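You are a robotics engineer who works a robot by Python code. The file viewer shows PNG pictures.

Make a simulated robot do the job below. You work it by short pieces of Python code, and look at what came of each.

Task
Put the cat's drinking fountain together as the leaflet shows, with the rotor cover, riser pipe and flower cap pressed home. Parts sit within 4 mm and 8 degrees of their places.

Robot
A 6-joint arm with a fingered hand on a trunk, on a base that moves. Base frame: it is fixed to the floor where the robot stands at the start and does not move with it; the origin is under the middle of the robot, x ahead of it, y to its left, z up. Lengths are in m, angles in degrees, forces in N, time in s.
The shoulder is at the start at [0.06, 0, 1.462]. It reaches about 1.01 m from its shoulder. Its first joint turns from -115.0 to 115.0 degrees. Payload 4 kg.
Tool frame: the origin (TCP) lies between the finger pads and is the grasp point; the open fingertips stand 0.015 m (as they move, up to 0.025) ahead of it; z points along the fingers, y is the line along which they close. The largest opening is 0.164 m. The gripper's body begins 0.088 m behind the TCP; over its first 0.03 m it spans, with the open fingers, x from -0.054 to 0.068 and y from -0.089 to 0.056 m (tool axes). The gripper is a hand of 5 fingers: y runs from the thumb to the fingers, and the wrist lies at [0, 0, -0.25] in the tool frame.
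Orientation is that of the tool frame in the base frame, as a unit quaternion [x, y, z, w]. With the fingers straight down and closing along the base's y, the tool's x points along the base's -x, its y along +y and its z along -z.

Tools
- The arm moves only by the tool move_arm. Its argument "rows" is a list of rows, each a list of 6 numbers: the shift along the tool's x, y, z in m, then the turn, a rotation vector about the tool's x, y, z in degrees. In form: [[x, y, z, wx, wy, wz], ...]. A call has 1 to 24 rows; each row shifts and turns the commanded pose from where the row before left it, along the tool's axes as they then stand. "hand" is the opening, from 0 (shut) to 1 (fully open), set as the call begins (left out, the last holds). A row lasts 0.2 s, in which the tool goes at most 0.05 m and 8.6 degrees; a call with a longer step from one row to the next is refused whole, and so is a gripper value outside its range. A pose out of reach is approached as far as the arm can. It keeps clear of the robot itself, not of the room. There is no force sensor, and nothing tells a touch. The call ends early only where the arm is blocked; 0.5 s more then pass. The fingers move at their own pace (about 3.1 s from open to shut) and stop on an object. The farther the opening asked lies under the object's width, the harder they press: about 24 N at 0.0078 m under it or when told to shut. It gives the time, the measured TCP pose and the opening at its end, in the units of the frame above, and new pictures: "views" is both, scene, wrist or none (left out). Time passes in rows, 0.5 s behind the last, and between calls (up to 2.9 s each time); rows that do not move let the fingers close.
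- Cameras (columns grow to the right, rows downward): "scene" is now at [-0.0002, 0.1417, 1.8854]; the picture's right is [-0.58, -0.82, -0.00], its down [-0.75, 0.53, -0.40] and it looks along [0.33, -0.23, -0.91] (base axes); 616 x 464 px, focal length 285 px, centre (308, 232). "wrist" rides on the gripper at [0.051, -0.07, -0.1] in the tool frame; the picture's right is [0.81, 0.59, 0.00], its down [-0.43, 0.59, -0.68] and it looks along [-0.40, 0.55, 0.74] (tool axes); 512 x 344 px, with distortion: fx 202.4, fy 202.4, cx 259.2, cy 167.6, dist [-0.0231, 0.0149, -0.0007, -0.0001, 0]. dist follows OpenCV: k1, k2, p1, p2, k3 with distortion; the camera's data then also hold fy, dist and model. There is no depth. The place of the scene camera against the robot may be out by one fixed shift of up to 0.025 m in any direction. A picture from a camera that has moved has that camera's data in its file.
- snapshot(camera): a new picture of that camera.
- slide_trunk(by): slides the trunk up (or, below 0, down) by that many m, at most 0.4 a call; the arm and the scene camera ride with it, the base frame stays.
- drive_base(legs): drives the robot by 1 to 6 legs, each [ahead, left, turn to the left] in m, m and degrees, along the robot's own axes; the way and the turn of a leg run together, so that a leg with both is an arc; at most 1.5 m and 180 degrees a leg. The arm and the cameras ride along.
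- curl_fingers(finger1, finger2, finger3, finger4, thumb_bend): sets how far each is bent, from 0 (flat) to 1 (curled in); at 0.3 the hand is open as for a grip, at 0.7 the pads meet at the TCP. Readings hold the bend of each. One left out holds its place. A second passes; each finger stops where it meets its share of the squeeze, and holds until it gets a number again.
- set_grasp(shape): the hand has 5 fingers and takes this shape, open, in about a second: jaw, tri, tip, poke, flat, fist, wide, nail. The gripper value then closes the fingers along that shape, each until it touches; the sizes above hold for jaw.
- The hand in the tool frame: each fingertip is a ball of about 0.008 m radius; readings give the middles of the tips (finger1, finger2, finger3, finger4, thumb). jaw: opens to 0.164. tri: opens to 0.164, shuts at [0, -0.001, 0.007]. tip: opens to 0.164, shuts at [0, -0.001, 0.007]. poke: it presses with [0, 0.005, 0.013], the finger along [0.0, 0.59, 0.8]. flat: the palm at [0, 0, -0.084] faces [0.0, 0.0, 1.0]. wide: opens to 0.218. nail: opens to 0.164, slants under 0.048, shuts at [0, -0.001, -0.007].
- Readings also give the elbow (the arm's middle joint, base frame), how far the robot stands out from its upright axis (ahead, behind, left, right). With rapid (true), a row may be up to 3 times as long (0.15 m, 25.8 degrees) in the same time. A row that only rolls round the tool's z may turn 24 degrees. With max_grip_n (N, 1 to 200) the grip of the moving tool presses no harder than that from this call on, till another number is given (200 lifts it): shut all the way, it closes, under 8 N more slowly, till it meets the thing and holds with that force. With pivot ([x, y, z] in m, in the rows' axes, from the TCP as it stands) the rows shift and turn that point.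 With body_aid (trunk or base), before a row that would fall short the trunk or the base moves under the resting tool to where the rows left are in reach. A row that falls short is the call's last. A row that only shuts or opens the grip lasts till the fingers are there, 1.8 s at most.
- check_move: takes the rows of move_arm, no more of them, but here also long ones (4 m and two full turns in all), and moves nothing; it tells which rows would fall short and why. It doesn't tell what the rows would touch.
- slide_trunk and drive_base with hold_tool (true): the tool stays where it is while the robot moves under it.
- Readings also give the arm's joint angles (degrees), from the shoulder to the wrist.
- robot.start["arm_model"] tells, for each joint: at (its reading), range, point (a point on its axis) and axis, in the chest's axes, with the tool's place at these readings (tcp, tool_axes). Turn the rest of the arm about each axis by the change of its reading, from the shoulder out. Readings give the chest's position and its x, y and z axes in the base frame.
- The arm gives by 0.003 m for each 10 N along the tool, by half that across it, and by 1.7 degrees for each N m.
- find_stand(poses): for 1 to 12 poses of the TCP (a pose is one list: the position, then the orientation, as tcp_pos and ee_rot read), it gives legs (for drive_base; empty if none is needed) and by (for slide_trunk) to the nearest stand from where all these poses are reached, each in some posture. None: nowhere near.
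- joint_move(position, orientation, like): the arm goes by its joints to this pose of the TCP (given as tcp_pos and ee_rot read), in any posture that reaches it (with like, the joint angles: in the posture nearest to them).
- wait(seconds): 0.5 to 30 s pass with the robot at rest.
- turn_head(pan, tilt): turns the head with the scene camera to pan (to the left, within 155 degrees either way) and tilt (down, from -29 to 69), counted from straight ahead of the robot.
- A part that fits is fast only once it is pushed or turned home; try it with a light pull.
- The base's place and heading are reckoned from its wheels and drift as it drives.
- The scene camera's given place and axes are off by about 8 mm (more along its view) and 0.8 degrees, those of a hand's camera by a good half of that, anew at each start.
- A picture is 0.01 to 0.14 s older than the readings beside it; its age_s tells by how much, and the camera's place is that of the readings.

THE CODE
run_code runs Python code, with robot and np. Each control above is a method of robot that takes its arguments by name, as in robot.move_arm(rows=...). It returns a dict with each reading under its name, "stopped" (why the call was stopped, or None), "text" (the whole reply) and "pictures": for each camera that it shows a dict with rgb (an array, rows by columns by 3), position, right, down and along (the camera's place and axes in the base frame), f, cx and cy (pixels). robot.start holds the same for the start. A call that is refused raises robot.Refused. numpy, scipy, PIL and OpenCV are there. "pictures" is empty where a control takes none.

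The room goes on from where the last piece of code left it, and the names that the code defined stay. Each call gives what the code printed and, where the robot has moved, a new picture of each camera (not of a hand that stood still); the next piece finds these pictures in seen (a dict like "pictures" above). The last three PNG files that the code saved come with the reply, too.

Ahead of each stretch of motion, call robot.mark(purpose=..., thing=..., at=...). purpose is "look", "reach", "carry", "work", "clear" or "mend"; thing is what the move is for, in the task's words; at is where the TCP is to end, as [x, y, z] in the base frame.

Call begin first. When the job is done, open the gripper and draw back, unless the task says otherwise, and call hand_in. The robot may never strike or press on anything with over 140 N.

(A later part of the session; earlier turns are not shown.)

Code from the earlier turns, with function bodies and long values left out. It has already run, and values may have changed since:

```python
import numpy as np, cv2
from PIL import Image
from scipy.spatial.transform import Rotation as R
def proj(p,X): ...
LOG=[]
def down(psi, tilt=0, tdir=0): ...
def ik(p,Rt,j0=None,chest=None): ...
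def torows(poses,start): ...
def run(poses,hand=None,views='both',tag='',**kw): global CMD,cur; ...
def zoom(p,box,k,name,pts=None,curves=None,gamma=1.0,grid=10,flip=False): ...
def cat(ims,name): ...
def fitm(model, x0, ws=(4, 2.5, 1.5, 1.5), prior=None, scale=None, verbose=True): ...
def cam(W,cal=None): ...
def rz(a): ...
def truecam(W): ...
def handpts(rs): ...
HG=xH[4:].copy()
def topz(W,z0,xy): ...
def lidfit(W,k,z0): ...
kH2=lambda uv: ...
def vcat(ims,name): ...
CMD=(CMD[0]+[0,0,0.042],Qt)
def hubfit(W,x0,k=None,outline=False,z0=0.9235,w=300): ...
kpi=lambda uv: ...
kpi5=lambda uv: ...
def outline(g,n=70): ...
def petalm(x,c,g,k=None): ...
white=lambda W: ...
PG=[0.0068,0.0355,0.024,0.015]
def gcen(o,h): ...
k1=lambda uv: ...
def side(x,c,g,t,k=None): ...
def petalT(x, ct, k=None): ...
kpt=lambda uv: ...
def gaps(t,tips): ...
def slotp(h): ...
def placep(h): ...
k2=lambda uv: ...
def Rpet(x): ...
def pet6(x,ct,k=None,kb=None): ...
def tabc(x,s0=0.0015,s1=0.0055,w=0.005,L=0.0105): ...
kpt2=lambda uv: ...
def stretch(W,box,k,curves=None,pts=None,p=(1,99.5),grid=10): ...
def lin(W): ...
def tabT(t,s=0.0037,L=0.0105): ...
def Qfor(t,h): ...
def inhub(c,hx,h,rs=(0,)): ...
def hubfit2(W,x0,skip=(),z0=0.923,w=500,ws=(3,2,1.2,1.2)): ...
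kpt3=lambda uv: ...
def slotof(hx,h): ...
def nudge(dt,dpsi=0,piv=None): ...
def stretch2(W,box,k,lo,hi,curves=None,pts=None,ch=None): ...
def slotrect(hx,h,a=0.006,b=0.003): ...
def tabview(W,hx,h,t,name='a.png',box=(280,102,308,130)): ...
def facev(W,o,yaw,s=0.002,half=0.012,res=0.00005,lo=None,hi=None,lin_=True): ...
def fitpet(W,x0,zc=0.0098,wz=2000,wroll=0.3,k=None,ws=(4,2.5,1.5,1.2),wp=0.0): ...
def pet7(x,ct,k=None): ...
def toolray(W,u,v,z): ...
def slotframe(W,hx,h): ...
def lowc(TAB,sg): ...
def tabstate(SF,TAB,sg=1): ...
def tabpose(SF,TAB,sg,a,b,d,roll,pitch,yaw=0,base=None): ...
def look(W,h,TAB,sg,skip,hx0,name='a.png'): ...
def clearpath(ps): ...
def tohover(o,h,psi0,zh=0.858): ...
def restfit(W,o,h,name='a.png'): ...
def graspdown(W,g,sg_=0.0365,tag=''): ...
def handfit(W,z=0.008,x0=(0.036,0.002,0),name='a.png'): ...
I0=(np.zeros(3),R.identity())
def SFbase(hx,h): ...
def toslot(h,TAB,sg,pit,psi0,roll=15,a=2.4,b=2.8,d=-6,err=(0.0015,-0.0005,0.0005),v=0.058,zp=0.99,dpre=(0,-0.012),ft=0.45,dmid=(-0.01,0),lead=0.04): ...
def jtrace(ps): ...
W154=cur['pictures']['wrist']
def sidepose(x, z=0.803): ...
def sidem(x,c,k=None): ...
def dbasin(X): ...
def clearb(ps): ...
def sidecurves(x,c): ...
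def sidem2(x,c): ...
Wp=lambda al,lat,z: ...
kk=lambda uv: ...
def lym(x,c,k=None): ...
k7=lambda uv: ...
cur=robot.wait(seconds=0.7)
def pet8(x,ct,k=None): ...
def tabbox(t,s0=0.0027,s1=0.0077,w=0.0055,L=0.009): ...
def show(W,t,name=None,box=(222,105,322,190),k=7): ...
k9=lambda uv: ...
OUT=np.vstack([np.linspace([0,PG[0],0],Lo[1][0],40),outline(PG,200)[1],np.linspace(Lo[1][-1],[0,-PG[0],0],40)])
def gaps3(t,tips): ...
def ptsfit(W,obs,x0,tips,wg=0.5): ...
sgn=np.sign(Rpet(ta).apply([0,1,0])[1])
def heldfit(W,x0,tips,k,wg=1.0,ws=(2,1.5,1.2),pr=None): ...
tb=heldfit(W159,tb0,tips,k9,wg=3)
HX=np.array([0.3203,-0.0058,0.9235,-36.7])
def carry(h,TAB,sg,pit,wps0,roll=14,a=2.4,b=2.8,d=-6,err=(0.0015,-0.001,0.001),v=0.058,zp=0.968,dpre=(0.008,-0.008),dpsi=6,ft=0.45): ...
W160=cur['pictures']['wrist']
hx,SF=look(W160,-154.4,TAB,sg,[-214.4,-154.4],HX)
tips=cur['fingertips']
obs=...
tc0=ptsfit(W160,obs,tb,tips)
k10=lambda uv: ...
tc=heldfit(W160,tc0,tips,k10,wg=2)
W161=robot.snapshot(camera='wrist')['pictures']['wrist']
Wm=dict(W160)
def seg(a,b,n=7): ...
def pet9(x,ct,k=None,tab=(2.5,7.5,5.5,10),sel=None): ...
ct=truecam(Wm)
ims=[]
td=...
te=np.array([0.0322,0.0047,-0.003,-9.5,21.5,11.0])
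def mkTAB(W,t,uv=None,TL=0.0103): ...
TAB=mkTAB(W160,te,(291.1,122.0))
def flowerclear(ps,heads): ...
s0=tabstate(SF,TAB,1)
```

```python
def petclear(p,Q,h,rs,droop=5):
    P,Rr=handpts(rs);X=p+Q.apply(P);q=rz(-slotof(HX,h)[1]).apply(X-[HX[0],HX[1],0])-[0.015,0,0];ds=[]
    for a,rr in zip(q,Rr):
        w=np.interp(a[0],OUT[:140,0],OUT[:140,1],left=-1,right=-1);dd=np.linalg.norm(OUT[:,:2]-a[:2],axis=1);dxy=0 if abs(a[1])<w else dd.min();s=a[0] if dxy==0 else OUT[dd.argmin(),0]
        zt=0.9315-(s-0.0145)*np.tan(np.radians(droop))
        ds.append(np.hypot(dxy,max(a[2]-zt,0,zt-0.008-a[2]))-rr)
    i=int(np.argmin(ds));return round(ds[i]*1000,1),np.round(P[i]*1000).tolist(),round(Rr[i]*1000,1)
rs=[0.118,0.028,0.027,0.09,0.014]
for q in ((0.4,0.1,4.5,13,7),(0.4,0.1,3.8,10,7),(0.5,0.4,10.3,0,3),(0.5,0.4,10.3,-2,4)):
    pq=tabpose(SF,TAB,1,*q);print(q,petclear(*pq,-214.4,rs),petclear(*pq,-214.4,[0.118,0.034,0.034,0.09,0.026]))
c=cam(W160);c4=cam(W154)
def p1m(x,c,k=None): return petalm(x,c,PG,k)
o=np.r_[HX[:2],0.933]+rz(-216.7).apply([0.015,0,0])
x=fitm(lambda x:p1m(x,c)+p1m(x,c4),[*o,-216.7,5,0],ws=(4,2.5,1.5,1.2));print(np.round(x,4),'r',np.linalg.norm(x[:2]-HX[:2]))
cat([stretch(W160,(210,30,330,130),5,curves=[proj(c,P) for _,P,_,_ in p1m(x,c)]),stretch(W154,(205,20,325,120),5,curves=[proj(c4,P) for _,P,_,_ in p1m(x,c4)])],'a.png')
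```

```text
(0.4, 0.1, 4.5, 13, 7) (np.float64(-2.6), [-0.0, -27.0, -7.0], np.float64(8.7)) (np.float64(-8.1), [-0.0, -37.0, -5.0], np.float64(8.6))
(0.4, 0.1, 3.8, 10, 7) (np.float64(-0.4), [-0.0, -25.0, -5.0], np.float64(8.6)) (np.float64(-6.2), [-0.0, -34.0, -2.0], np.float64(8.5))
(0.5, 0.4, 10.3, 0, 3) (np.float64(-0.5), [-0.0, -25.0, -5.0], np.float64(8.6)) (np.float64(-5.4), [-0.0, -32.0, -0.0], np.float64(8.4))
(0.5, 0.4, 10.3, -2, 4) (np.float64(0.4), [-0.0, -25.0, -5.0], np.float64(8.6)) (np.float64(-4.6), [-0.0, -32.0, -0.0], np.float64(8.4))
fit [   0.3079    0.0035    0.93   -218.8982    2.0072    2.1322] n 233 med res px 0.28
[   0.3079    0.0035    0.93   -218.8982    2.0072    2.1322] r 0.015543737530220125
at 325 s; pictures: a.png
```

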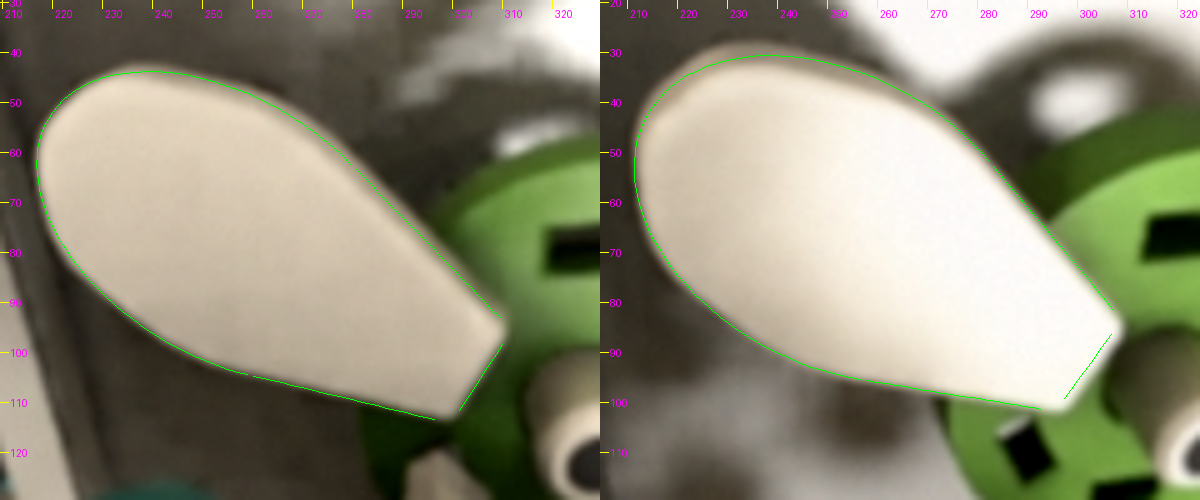

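```python
rso=[0.118,0.034,0.034,0.09,0.026]
for h in(-94.4,-34.4):
    SFb=SFbase(HX,h)
    for sg_ in(-1,1):
        ins=[tabpose(SFb,TAB,sg_,*q,base=I0) for q in ((2.2,3,-6,13,7),(0.4,0.1,4.5,13,7),(0.5,0.8,5.2,9,6),(0.5,0.6,6.3,5,5),(0.5,0.5,8,1.5,4),(0.5,0.4,10.3,0,3))]
        j=np.array([-5,60,0,135,20,-25,-90-h]);js=[]
        for p,Q in ins: j,e=ik(p,Q,j0=j);js.append([int(v) for v in j[3:]])
        print(h,sg_,js);print('  ',[petclear(p,Q,-214.4,rso)[:2] for p,Q in (ins[1],ins[-1])],flowerclear(ins[1::4],[]))
```

```text
-94.4 -1 [[134, 76, -12, -41], [132, 73, -12, -39], [134, 60, -16, -22], [135, 54, -21, -12], [136, 52, -25, -6], [135, 53, -26, -5]]
   [(np.float64(19.2), [108.0, -35.0, -18.0]), (np.float64(12.5), [95.0, -31.0, -38.0])] [[25, 26, 8, 1000], [5, 20, 4, 1000]]
-94.4 1 [[141, 41, -43, 18], [140, 40, -44, 20], [139, 41, -38, 14], [138, 44, -33, 7], [137, 49, -28, 0], [135, 53, -26, -5]]
   [(np.float64(11.1), [97.0, -32.0, -35.0]), (np.float64(12.5), [95.0, -31.0, -38.0])] [[12, 20, 12, 1000], [5, 20, 4, 1000]]
-34.4 -1 [[136, 34, -23, -58], [134, 33, -23, -58], [136, 23, -29, -49], [138, 16, -35, -43], [139, 11, -41, -39], [139, 10, -44, -38]]
   [(np.float64(5.0), [109.0, -35.0, -15.0]), (np.float64(6.9), [101.0, -33.0, -29.0])] [[25, 26, 8, 1000], [5, 20, 4, 1000]]
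-34.4 1 [[142, -11, -55, -33], [140, -12, -56, -34], [140, -5, -52, -34], [140, 1, -48, -35], [139, 7, -45, -37], [139, 10, -44, -38]]
   [(np.float64(8.1), [109.0, -35.0, -15.0]), (np.float64(7.1), [103.0, -33.0, -26.0])] [[12, 20, 12, 1000], [5, 20, 4, 1000]]
at 325 s; pictures: none, as the robot has not moved
```

```python
for s,y0 in((0.0345,0.001),(0.0365,0.001),(0.0385,0.001),(0.0365,0.0035)):
    TN=(np.array([s-0.0075,y0-0.0055,0.0085+0.0183]),R.identity())
    rsn=[0.118,0.0257,0.0235,0.09,0.019]
    SFb=SFbase(HX,-154.4);o=[]
    for sg_,q in ((1,(0.4,0.1,4.5,13,7)),(-1,(0.4,0.1,4.5,13,7)),(-1,(0.4,0.1,4.5,13,-5)),(1,(0.5,0.4,9,0,2)),(1,(0.5,0.4,10.3,0,2))):
        pq=tabpose(SFb,TN,sg_,*q,base=I0);o.append((float(petclear(*pq,-214.4,rsn)[0]),float(petclear(*pq,-94.4,rsn)[0])))
    print(s,y0,o)
```

```text
0.0345 0.001 [(8.4, 10.0), (18.0, -1.0), (19.0, -1.2), (10.3, 0.5), (9.7, -0.4)]
0.0365 0.001 [(9.9, 10.9), (19.3, -0.2), (20.3, -0.3), (11.8, 1.6), (11.1, 0.7)]
0.0385 0.001 [(11.4, 11.9), (20.6, 0.7), (21.6, 0.8), (13.3, 2.7), (12.7, 1.7)]
0.0365 0.0035 [(8.8, 11.8), (18.2, 1.2), (19.4, 1.1), (10.7, 2.7), (10.1, 1.8)]
at 325 s; pictures: none, as the robot has not moved
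```

```python
HX=np.array([0.3203,-0.0055,0.9235,-36.7]);sg=-1
SFh=lambda h:(HX[:3]+rz(h).apply([HG[2],0,0]),down(h))
s0=tabstate(SF,TAB,sg)
ps=[]
for f in (0.05,0.16,0.3,0.44,0.58,0.72,0.85,0.95,1):
    m=lambda a,b,g=f:a+(b-a)*g
    p,Q=tabpose(SFh(m(-156.7,-96.7)),TAB,sg,m(s0['a'],2.2),m(s0['b'],3),m(-6.5,-5.5)-3*np.sin(np.pi*f),m(s0['roll'],13),m(s0['pitch'],7,f**1.3),yaw=m(s0['yaw'],0),base=I0)
    ps.append((p-[0.001,-0.001,0.0006],Q))
print(jtrace(ps));print(flowerclear(ps,[-214.4]));print(np.round(np.linalg.norm(np.array(torows(ps,CMD))[:,3:],axis=1),1))
ck=robot.check_move(rows=torows(ps,CMD))['text'];print(ck)
```

```text
[[138, -30, -10, 106], [138, -26, -8, 97], [137, -15, -5, 79], [136, 17, -4, 41], [136, 57, -4, -5], [135, 73, -7, -27], [134, 77, -9, -36], [134, 77, -11, -40], [134, 76, -12, -41]]
[[39, 24, 11, 18], [41, 24, 12, 22], [42, 24, 14, 28], [43, 24, 14, 32], [43, 24, 15, 36], [43, 23, 15, 36], [39, 23, 14, 29], [36, 23, 13, 24], [34, 22, 13, 21]]
[3.  6.1 7.8 7.9 8.  8.  7.4 5.7 2.9]
every row is in reach
fingertips at the last pose, as now bent (base frame): [[0.3, 0.065, 0.935], [0.336, -0.044, 0.94], [0.327, -0.072, 0.948], [0.263, -0.128, 0.968], [0.296, -0.05, 0.946]]
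at 325 s; pictures: scene, wrist
```

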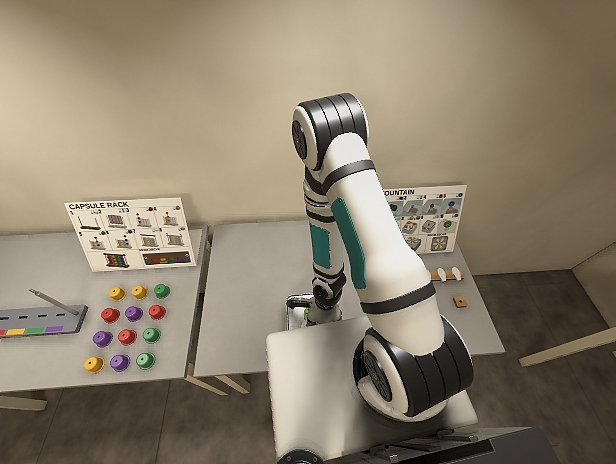

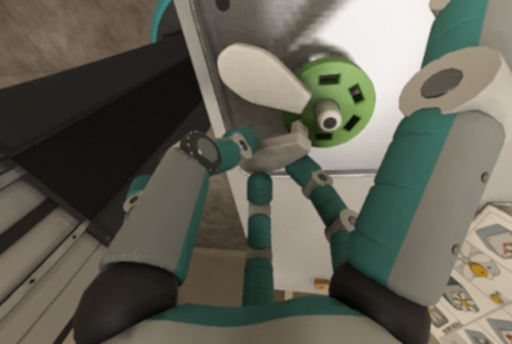

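```python
ps=[]
for f in (0.05,0.16,0.29,0.42,0.55,0.68,0.8,0.9,0.97,1):
    m=lambda a,b,g=f:a+(b-a)*g
    p,Q=tabpose(SFh(m(-156.7,-96.7)),TAB,sg,m(s0['a'],2.2),m(s0['b'],3),m(-6.5,-5.5)-3*np.sin(np.pi*f),m(s0['roll'],13)-5*np.sin(np.pi*f),m(s0['pitch'],7,f**1.3),yaw=m(s0['yaw'],0),base=I0)
    ps.append((p-[0.001,-0.001,0.0006],Q))
print(jtrace(ps));print(np.round(np.linalg.norm(np.array(torows(ps,CMD))[:,3:],axis=1),1))
robot.mark(purpose='carry',thing='petal 2',at=ps[-1][0].tolist())
run(ps,views='wrist',tag='petal2 over slot b')
W162=cur['pictures']['wrist'];print(np.round(np.array(cur['fingertips'])*1000,1))
hx,SF=look(W162,-94.4,TAB,sg,[-214.4,-94.4],HX)
cat([stretch(w,(222,105,322,190),7) for w in(W160,W162)],'b.png')
```

```text
[[138, -26, -10, 102], [138, -10, -9, 84], [138, 9, -9, 59], [138, 25, -9, 38], [138, 38, -10, 20], [137, 48, -11, 3], [136, 59, -11, -14], [135, 68, -11, -28], [134, 74, -12, -37], [134, 76, -12, -41]]
[3.2 6.4 7.5 7.4 7.3 7.3 6.8 5.7 4.  1.7]
t 327.6 tcp [ 0.3099 -0.0517  0.9515] err mm [ 2.  -1.2 -1.9] rot err [ 0.  -0.1  0.1] w 0.1005 j [-20.6, 56.7, 0.0, 133.9, 77.4, -12.2, -42.6] chest z 1.44 stopped None
[[112.1 -36.1 -10.4]
 [ 16.1  23.9  11.1]
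 [-13.8  22.2   9.9]
 [-86.1 -28.5   7.1]
 [  1.  -12.2   8.3]]
fit [  0.3187  -0.0058   0.9236 -37.198 ] n 73 med res px 0.19
hub [  0.3187  -0.0058   0.9236 -37.198 ] state {'a': 2.3, 'b': 1.64, 'd': -4.94, 'pitch': 7.01, 'roll': 13.02, 'yaw': -0.64}
at 328 s; pictures: scene, wrist, a.png, b.png
```

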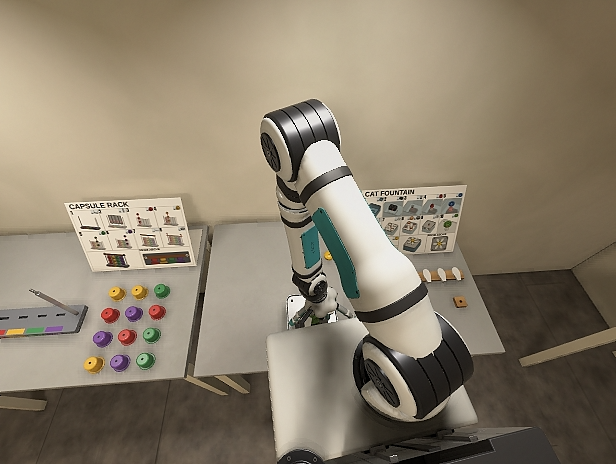

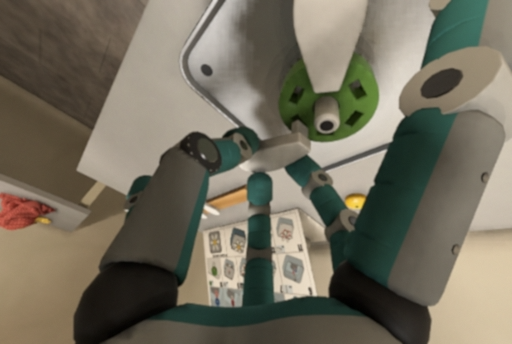

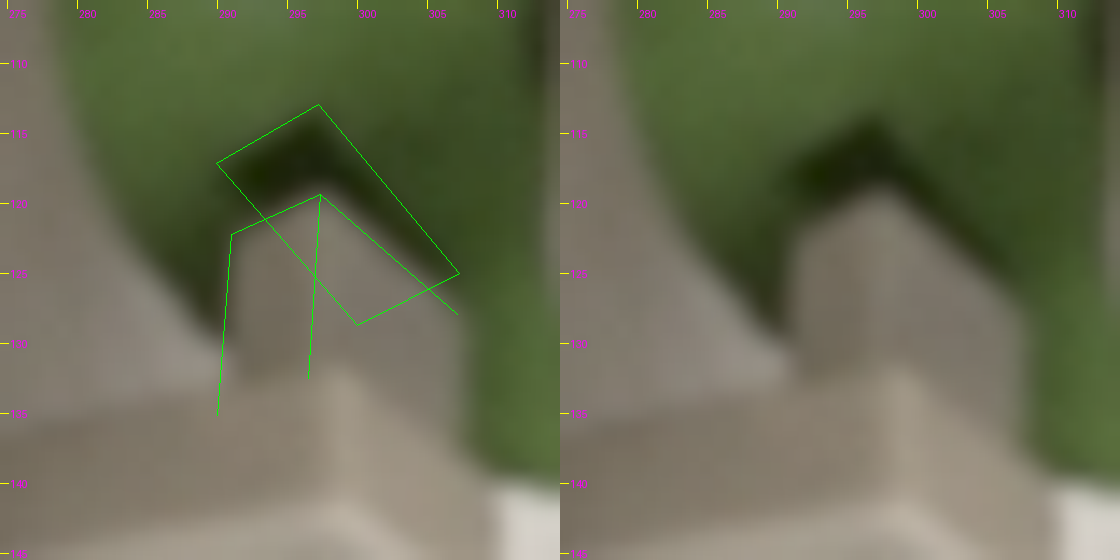

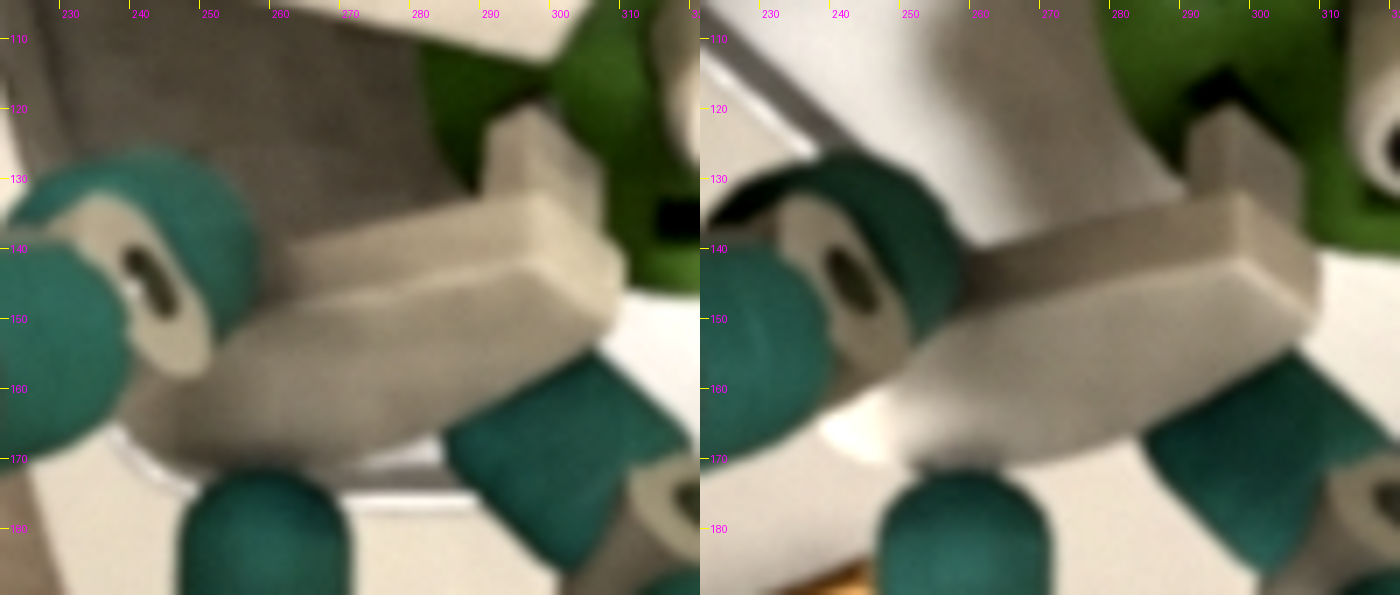

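```python
TAB=(toolray(W162,291.3,122.1,0.0154),TAB[1]);print(tabstate(SF,TAB,sg))
path=[tabpose(SF,TAB,sg,a,b,d,13,7) for a,b,d in ((2.0,2.6,-2.2),(1.8,2.4,0),(0.4,2.3,1.3),(0.3,0.1,2.4),(0.4,0.1,4.5))]
robot.mark(purpose='carry',thing='petal 2',at=path[-1][0].tolist())
run(path,views='wrist',tag='petal2 corner in')
W163=cur['pictures']['wrist'];print(np.round(np.array(cur['fingertips'])*1000,1))
hx,SF=look(W163,-94.4,TAB,sg,[-214.4,-94.4],hx)
cat([stretch(w,(222,105,322,190),7) for w in(W162,W163)],'b.png')
```

```text
{'a': 2.46, 'b': 1.59, 'd': -4.86, 'pitch': 7.01, 'roll': 13.02, 'yaw': -0.64}
t 328.9 tcp [ 0.3115 -0.0538  0.9467] err mm [ 2.7 -1.2  2.7] rot err [-0.2  0.   0.1] w 0.1005 j [-20.2, 58.3, 0.0, 132.8, 75.8, -12.3, -40.8] chest z 1.44 stopped None
[[112.1 -36.1 -10.4]
 [ 16.1  23.9  11.1]
 [-13.8  22.2   9.9]
 [-86.1 -28.5   7.1]
 [  1.  -12.2   8.3]]
fit [  0.3207  -0.0051   0.9239 -36.36  ] n 75 med res px 0.2
hub [  0.3207  -0.0051   0.9239 -36.36  ] state {'a': 0.07, 'b': 1.0, 'd': 3.2, 'pitch': 6.88, 'roll': 13.04, 'yaw': 0.73}
at 329 s; pictures: scene, wrist, a.png, b.png
```

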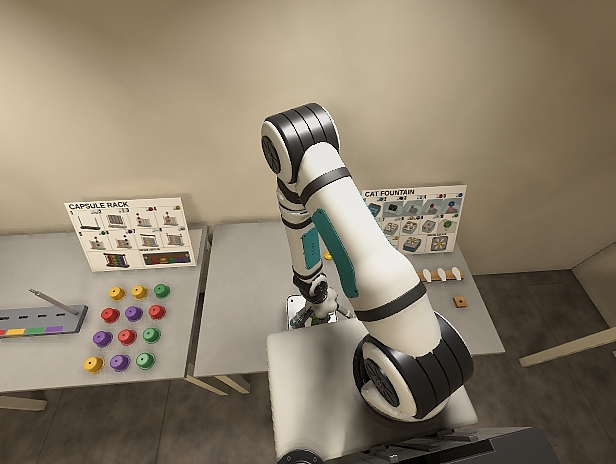

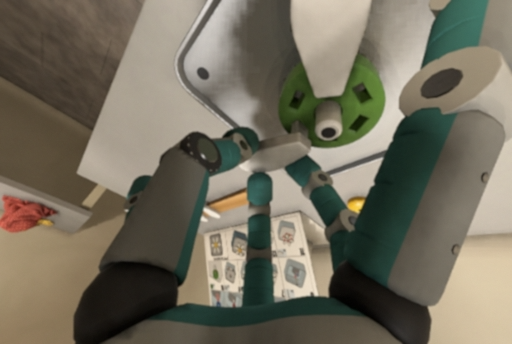

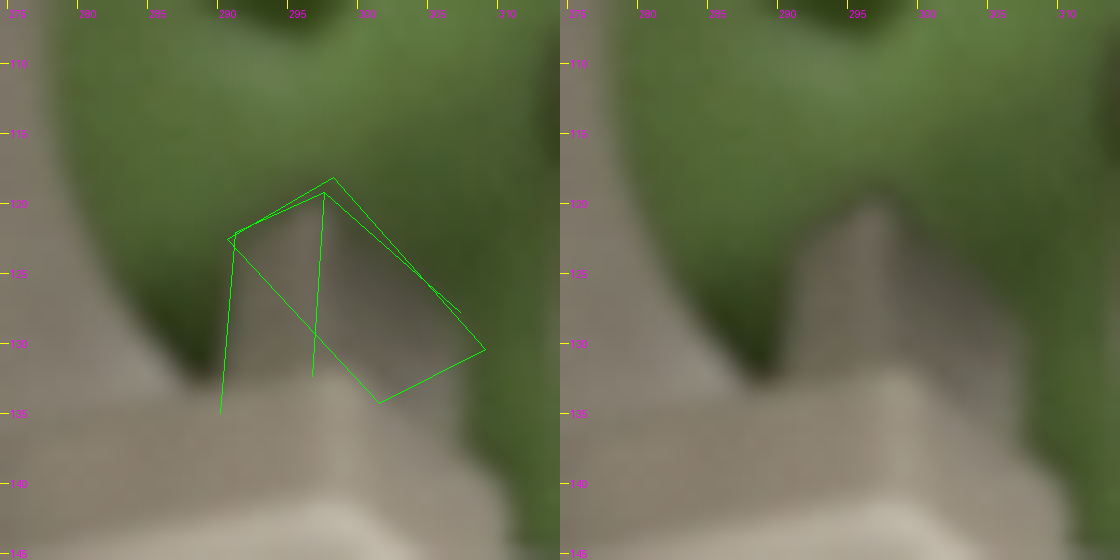

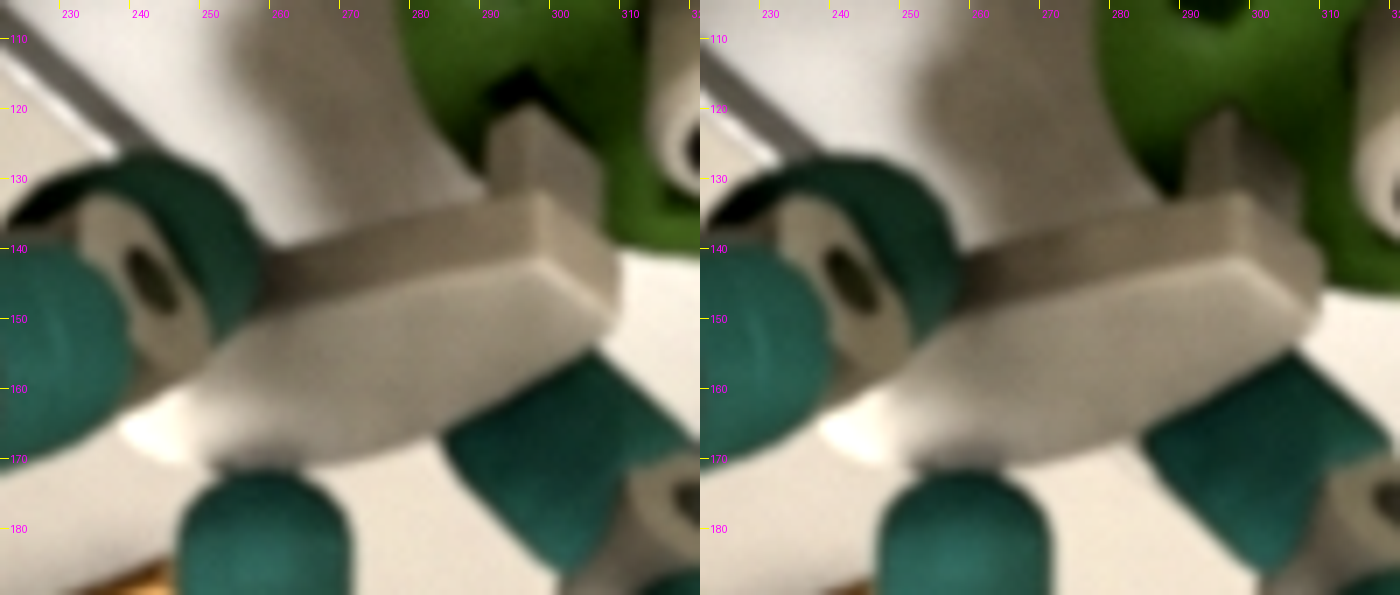

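```python
path=[tabpose(SF,TAB,sg,*q) for q in ((0.15,0.3,3.6,13,7),(0.2,0.4,5.7,11,6.5))]
robot.mark(purpose='carry',thing='petal 2',at=path[-1][0].tolist())
run(path,views='wrist',tag='petal2 deeper')
W164=cur['pictures']['wrist'];print(np.round(np.array(cur['fingertips'])*1000,1))
hx,SF=look(W164,-94.4,TAB,sg,[-214.4,-94.4],hx)
cat([stretch(w,(222,105,322,190),7) for w in(W163,W164)],'b.png')
```

```text
t 329.9 tcp [ 0.3116 -0.0536  0.942 ] err mm [ 2.7 -1.2  0.6] rot err [0.2 0.3 0. ] w 0.1002 j [-21.3, 59.2, 0.0, 133.3, 65.8, -14.2, -30.0] chest z 1.44 stopped None
[[112.1 -36.1 -10.4]
 [ 15.7  23.5  10.1]
 [-10.1  16.9   5.9]
 [-86.1 -28.5   7.1]
 [ -1.2 -15.1   7.5]]
fit [  0.3208  -0.0042   0.9236 -38.0515] n 73 med res px 0.21
hub [  0.3208  -0.0042   0.9236 -38.0515] state {'a': -0.54, 'b': -0.56, 'd': 7.1, 'pitch': 6.7, 'roll': 11.12, 'yaw': -1.66}
at 330 s; pictures: scene, wrist, a.png, b.png
```

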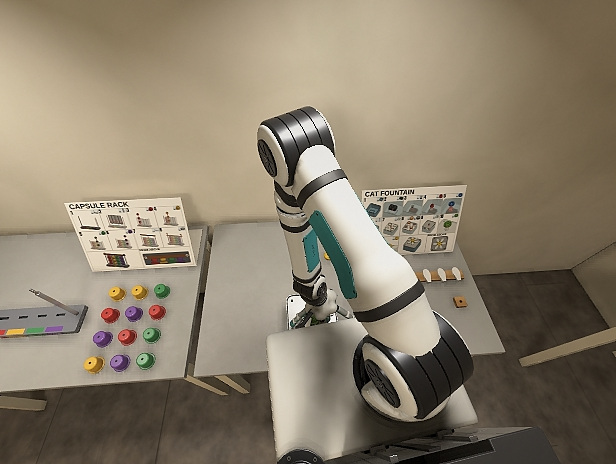

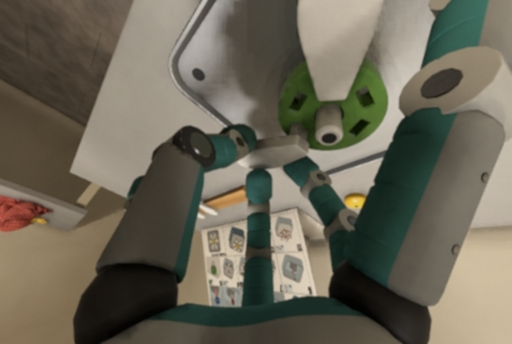

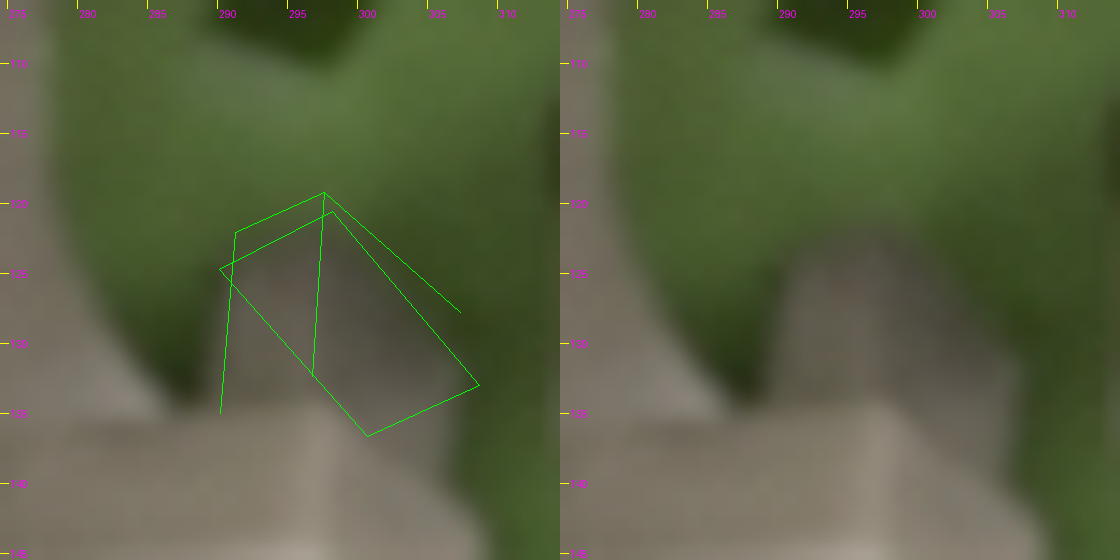

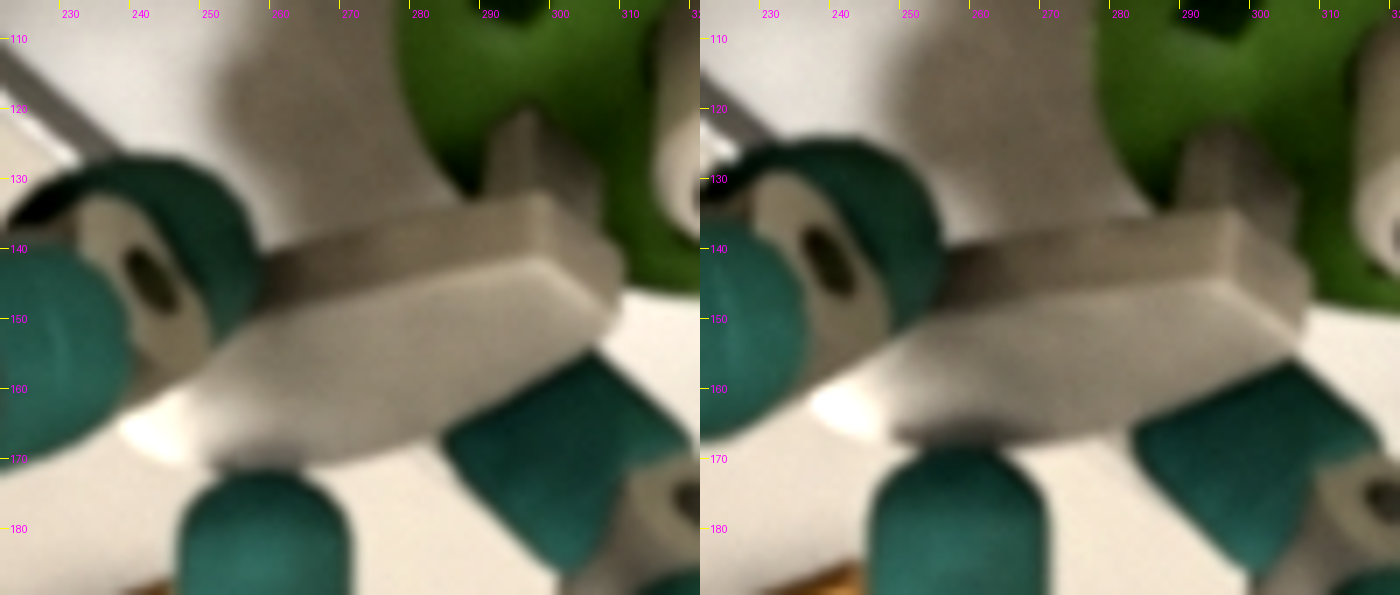

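```python
def pet10(x,ct,k=None,tab=(2.5,7.5,5.5,10.3),sel=None,tip=True):
    s0,s1,w,TL=tab;Rr=Rpet(x);o=np.array(x[:3]);z0=-8;z1=-8-TL;w0=PG[0]*1000;n=-sgn
    E=[seg((s1,n*w,z0-2),(s1,n*w,z1)),seg((s1,n*w,z1),(s0,n*w,z1),4),seg((s0,n*w,z1),(s0,-n*w,z1)),seg((s0,-n*w,z1+2),(s0,-n*w,z0-2)),seg((0,-n*w0,-8),(0,-n*w0,0),5),seg((0,n*w0,0),(0,-n*w0,0)),seg((s0,n*w,z0-2),(s0,n*w,z1))]
    out=[(ct,o+Rr.apply(P),None,None) for i,P in enumerate(E) if sel is None or i in sel]
    L=outline(PG);near,far=(L[2],L[0]) if n<0 else (L[0],L[2])
    out+=[(ct,o+Rr.apply(P),None,k) for P in(near,far,L[1][::2],near[3:]-[0,0,0.008])]
    return out
def fit10(W,x0,tips,k,sel=None,TL=10.3,wg=1.0,ws=(2,1.5,1.2),pr=None):
    ct=truecam(W)
    def prior(x):
        g=gaps3(x,tips)[0];return np.r_[wg*(g[0]-g[2]),pr(x) if pr else []]
    t=fitm(lambda x:pet10(x,ct,k,(2.5,7.5,5.5,TL),sel),x0,ws=ws,prior=prior,verbose=True);print(np.round(t*[1e3,1e3,1e3,1,1,1],1),np.round(gaps3(t,tips),1).tolist());return t
def show10(W,t,box=(230,112,318,178),k=8,extra=[]):
    ct=truecam(W);return stretch(W,box,k,curves=[proj(ct,P) for _,P,_,_ in pet10(t,ct)]+extra)
tips2=LOG[-3][1]['fingertips'];tips4=cur['fingertips']
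k11=lambda uv:~(((uv[:,0]<262)&(uv[:,1]<160))|((uv[:,0]<238)&(uv[:,1]<164))|((uv[:,0]>250)&(uv[:,0]<266)&(uv[:,1]>164)))
tf=fit10(W162,te,tips2,k11)
obs=[((0,-6.8*sgn,0),(296,144.8)),((0,6.8*sgn,0),(307.5,154)),((0,-6.8*sgn,-8),(297,134.3)),((0,6.8*sgn,-8),(309,143.5)),((59.5,0,0),(237.5,162.5)),((26.7,-13.95*sgn,0),(261,148.5)),((26.7,-13.95*sgn,-8),(262,138.5)),((26.7,13.95*sgn,0),(283,165.5))]
tg0=ptsfit(W164,obs,tf,tips4,wg=0.05)
tg=fit10(W164,tf+[-0.001,0,-0.0025,0,6,3],tips4,k11,sel=[0,3,4,5,6],ws=(3,2,1.5,1.2))
cat([show10(W162,tf),show10(W164,tg)],'a.png')
for W,t,SFx in((W164,tg,SF),):
    T=mkTAB(W,t);print(tabstate(SFx,T,-1),tabstate(SFx,T,1))
```

```text
fit [  0.0328   0.0045  -0.0022 -11.1167  20.2694  10.1051] n 118 med res px 0.24
[ 32.8   4.5  -2.2 -11.1  20.3  10.1] [[4.9, 7.4, 5.5], [-2.7, 7.3, -3.7]]
[28.4 12.8  6.5 -3.5 21.8 12.4] [ 1.6 -0.1 -0.1  0.1  1.6  0.  -0.9  0.7  2.6  1.  -1.8 -0.5 -1.1 -0.1
 -1.9 -1.1 -0.5  0.4  0.1]
fit [ 0.0311  0.0055 -0.003  -7.2445 23.6826 10.9553] n 99 med res px 0.2
[31.1  5.5 -3.  -7.2 23.7 11. ] [[5.7, 12.1, 7.2], [-1.9, 10.1, -1.8]]
{'a': -1.51, 'b': -1.58, 'd': 6.83, 'pitch': 8.91, 'roll': 10.51, 'yaw': 0.51} {'a': -1.41, 'b': 2.76, 'd': 4.82, 'pitch': 8.91, 'roll': -10.51, 'yaw': 0.51}
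at 330 s; pictures: a.png
```

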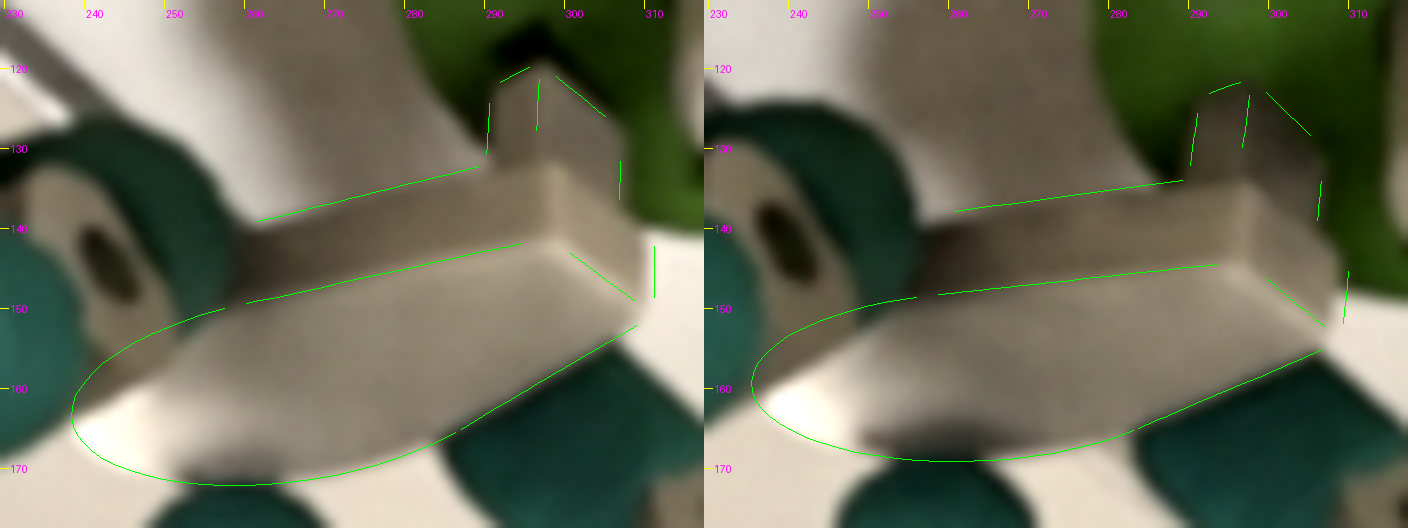

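```python
def SFrot(SF,deg):
    C,M=SF;H=C+M.apply([HG[2],0,0]);M2=M*rz(-deg);return H-M2.apply([HG[2],0,0]),M2
TAB=(SF[0]+SF[1].apply([-0.00295,-0.006,0.0]),rz(-10)*R.from_euler('yx',[26,12],degrees=True))
print(np.round(TAB[0]*1e3,1),proj(truecam(W164),TAB[0]),tabstate(SF,TAB,-1))
s0=tabstate(SF,TAB,-1)
path=[tabpose(SFrot(SF,r_),TAB,-1,*q,yaw=s0['yaw']*0.5) for r_,q in ((0,(0.45,0.5,s0['d']-1.4,s0['roll'],s0['pitch'])),(2.3,(0.5,0.2,s0['d']-1.0,11,10)),(4.3,(0.5,0.2,3.4,9.5,8.5)))]
print(jtrace(path),flowerclear(path,[-214.4]))
robot.mark(purpose='mend',thing='petal 2',at=path[-1][0].tolist())
run(path,views='wrist',tag='petal2 sweep')
W165=cur['pictures']['wrist'];print(np.round(np.array(cur['fingertips'])*1000,1))
hx,SF=look(W165,-94.4,TAB,sg,[-214.4,-94.4],hx+[0,0,0,2])
cat([stretch(w,(222,105,322,190),7) for w in(W164,W165)],'b.png')
```

```text
[30.5 -6.3 10.3] [[290.2143 124.7504]] {'a': 0.45, 'b': 1.25, 'd': 2.33, 'pitch': 11.15, 'roll': 12.21, 'yaw': -1.89}
[[134, 66, -14, -29], [134, 64, -16, -28], [134, 63, -19, -26]] [[22, 24, 7, 18], [19, 24, 7, 15], [14, 23, 5, 13]]
t 331.1 tcp [ 0.3139 -0.0524  0.9415] err mm [ 1.4 -0.4  0.4] rot err [-0.1 -0.2  0. ] w 0.1003 j [-24.9, 60.0, 0.0, 133.6, 64.2, -18.8, -27.4] chest z 1.4402 stopped None
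[[112.1 -36.1 -10.4]
 [ 15.7  23.5  10.1]
 [ -9.9  14.4   5.6]
 [-86.1 -28.5   7.1]
 [  0.6 -13.4   6.4]]
fit [  0.3197  -0.003    0.9235 -31.2397] n 73 med res px 0.21
hub [  0.3197  -0.003    0.9235 -31.2397] state {'a': 0.24, 'b': 0.78, 'd': 2.88, 'pitch': 8.3, 'roll': 9.08, 'yaw': 1.72}
at 331 s; pictures: scene, wrist, a.png, b.png
```

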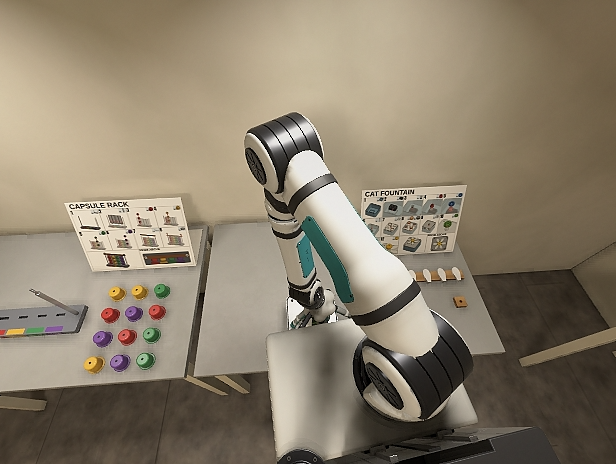

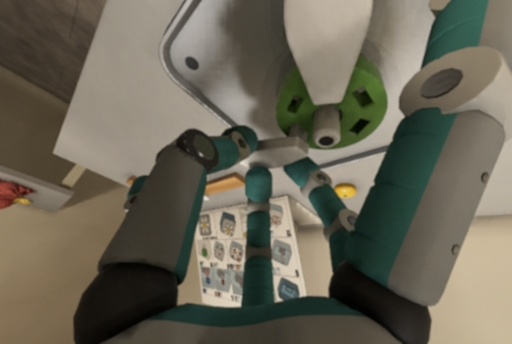

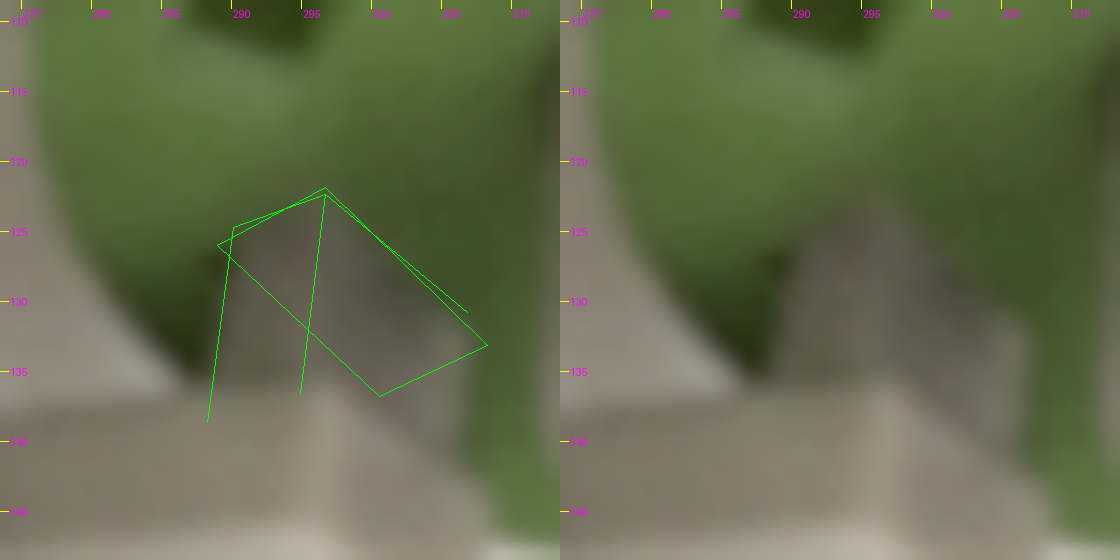

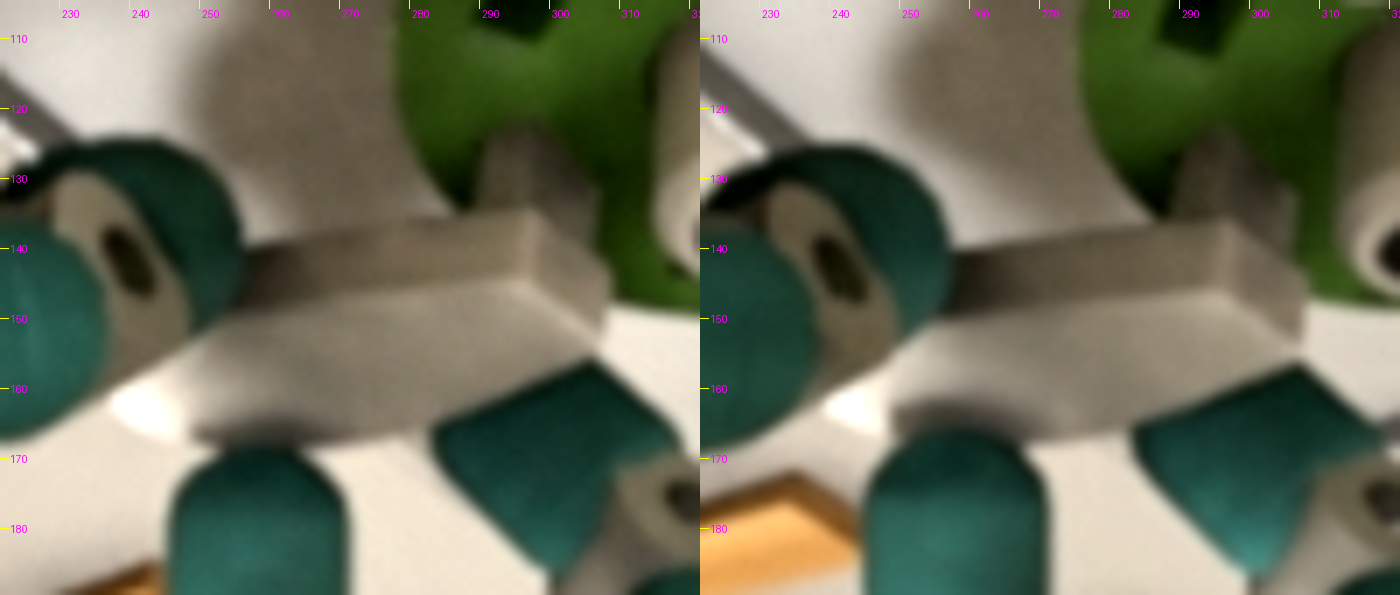

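```python
def grayness(W):
    a=W['rgb'].astype(float);return a[...,2]/(a[...,1]+1)
ims=[]
for W,h0 in((W162,-37),(W163,-36.4),(W164,-38),(W165,-31.2)):
    hxx=hubfit2(W,[0.32,-0.0045,h0],skip=[-214.4,-94.4])
    d=dict(W);g=grayness(W);d['rgb']=np.dstack([np.clip((g-0.4)/0.5,0,1)*255]*3).astype(np.uint8)
    ims.append((zoom(d,(284,112,314,146),14,None,grid=5,curves=[proj(cam(W),slotrect(hxx,-94.4))]),stretch2(W,(284,112,314,146),14,20,130)))
cat([i[0] for i in ims],'a.png');cat([i[1] for i in ims],'b.png')
Image.fromarray(W165['rgb']).crop((230,0,430,200)).resize((1000,1000),Image.BICUBIC).save('c.png')
```

```text
fit [  0.3187  -0.0058   0.9236 -37.1749] n 74 med res px 0.18
fit [  0.3207  -0.0051   0.9239 -36.2647] n 73 med res px 0.2
fit [  0.3208  -0.0042   0.9236 -38.0522] n 73 med res px 0.21
fit [  0.3197  -0.003    0.9235 -31.1348] n 73 med res px 0.24
at 331 s; pictures: a.png, b.png, c.png
```

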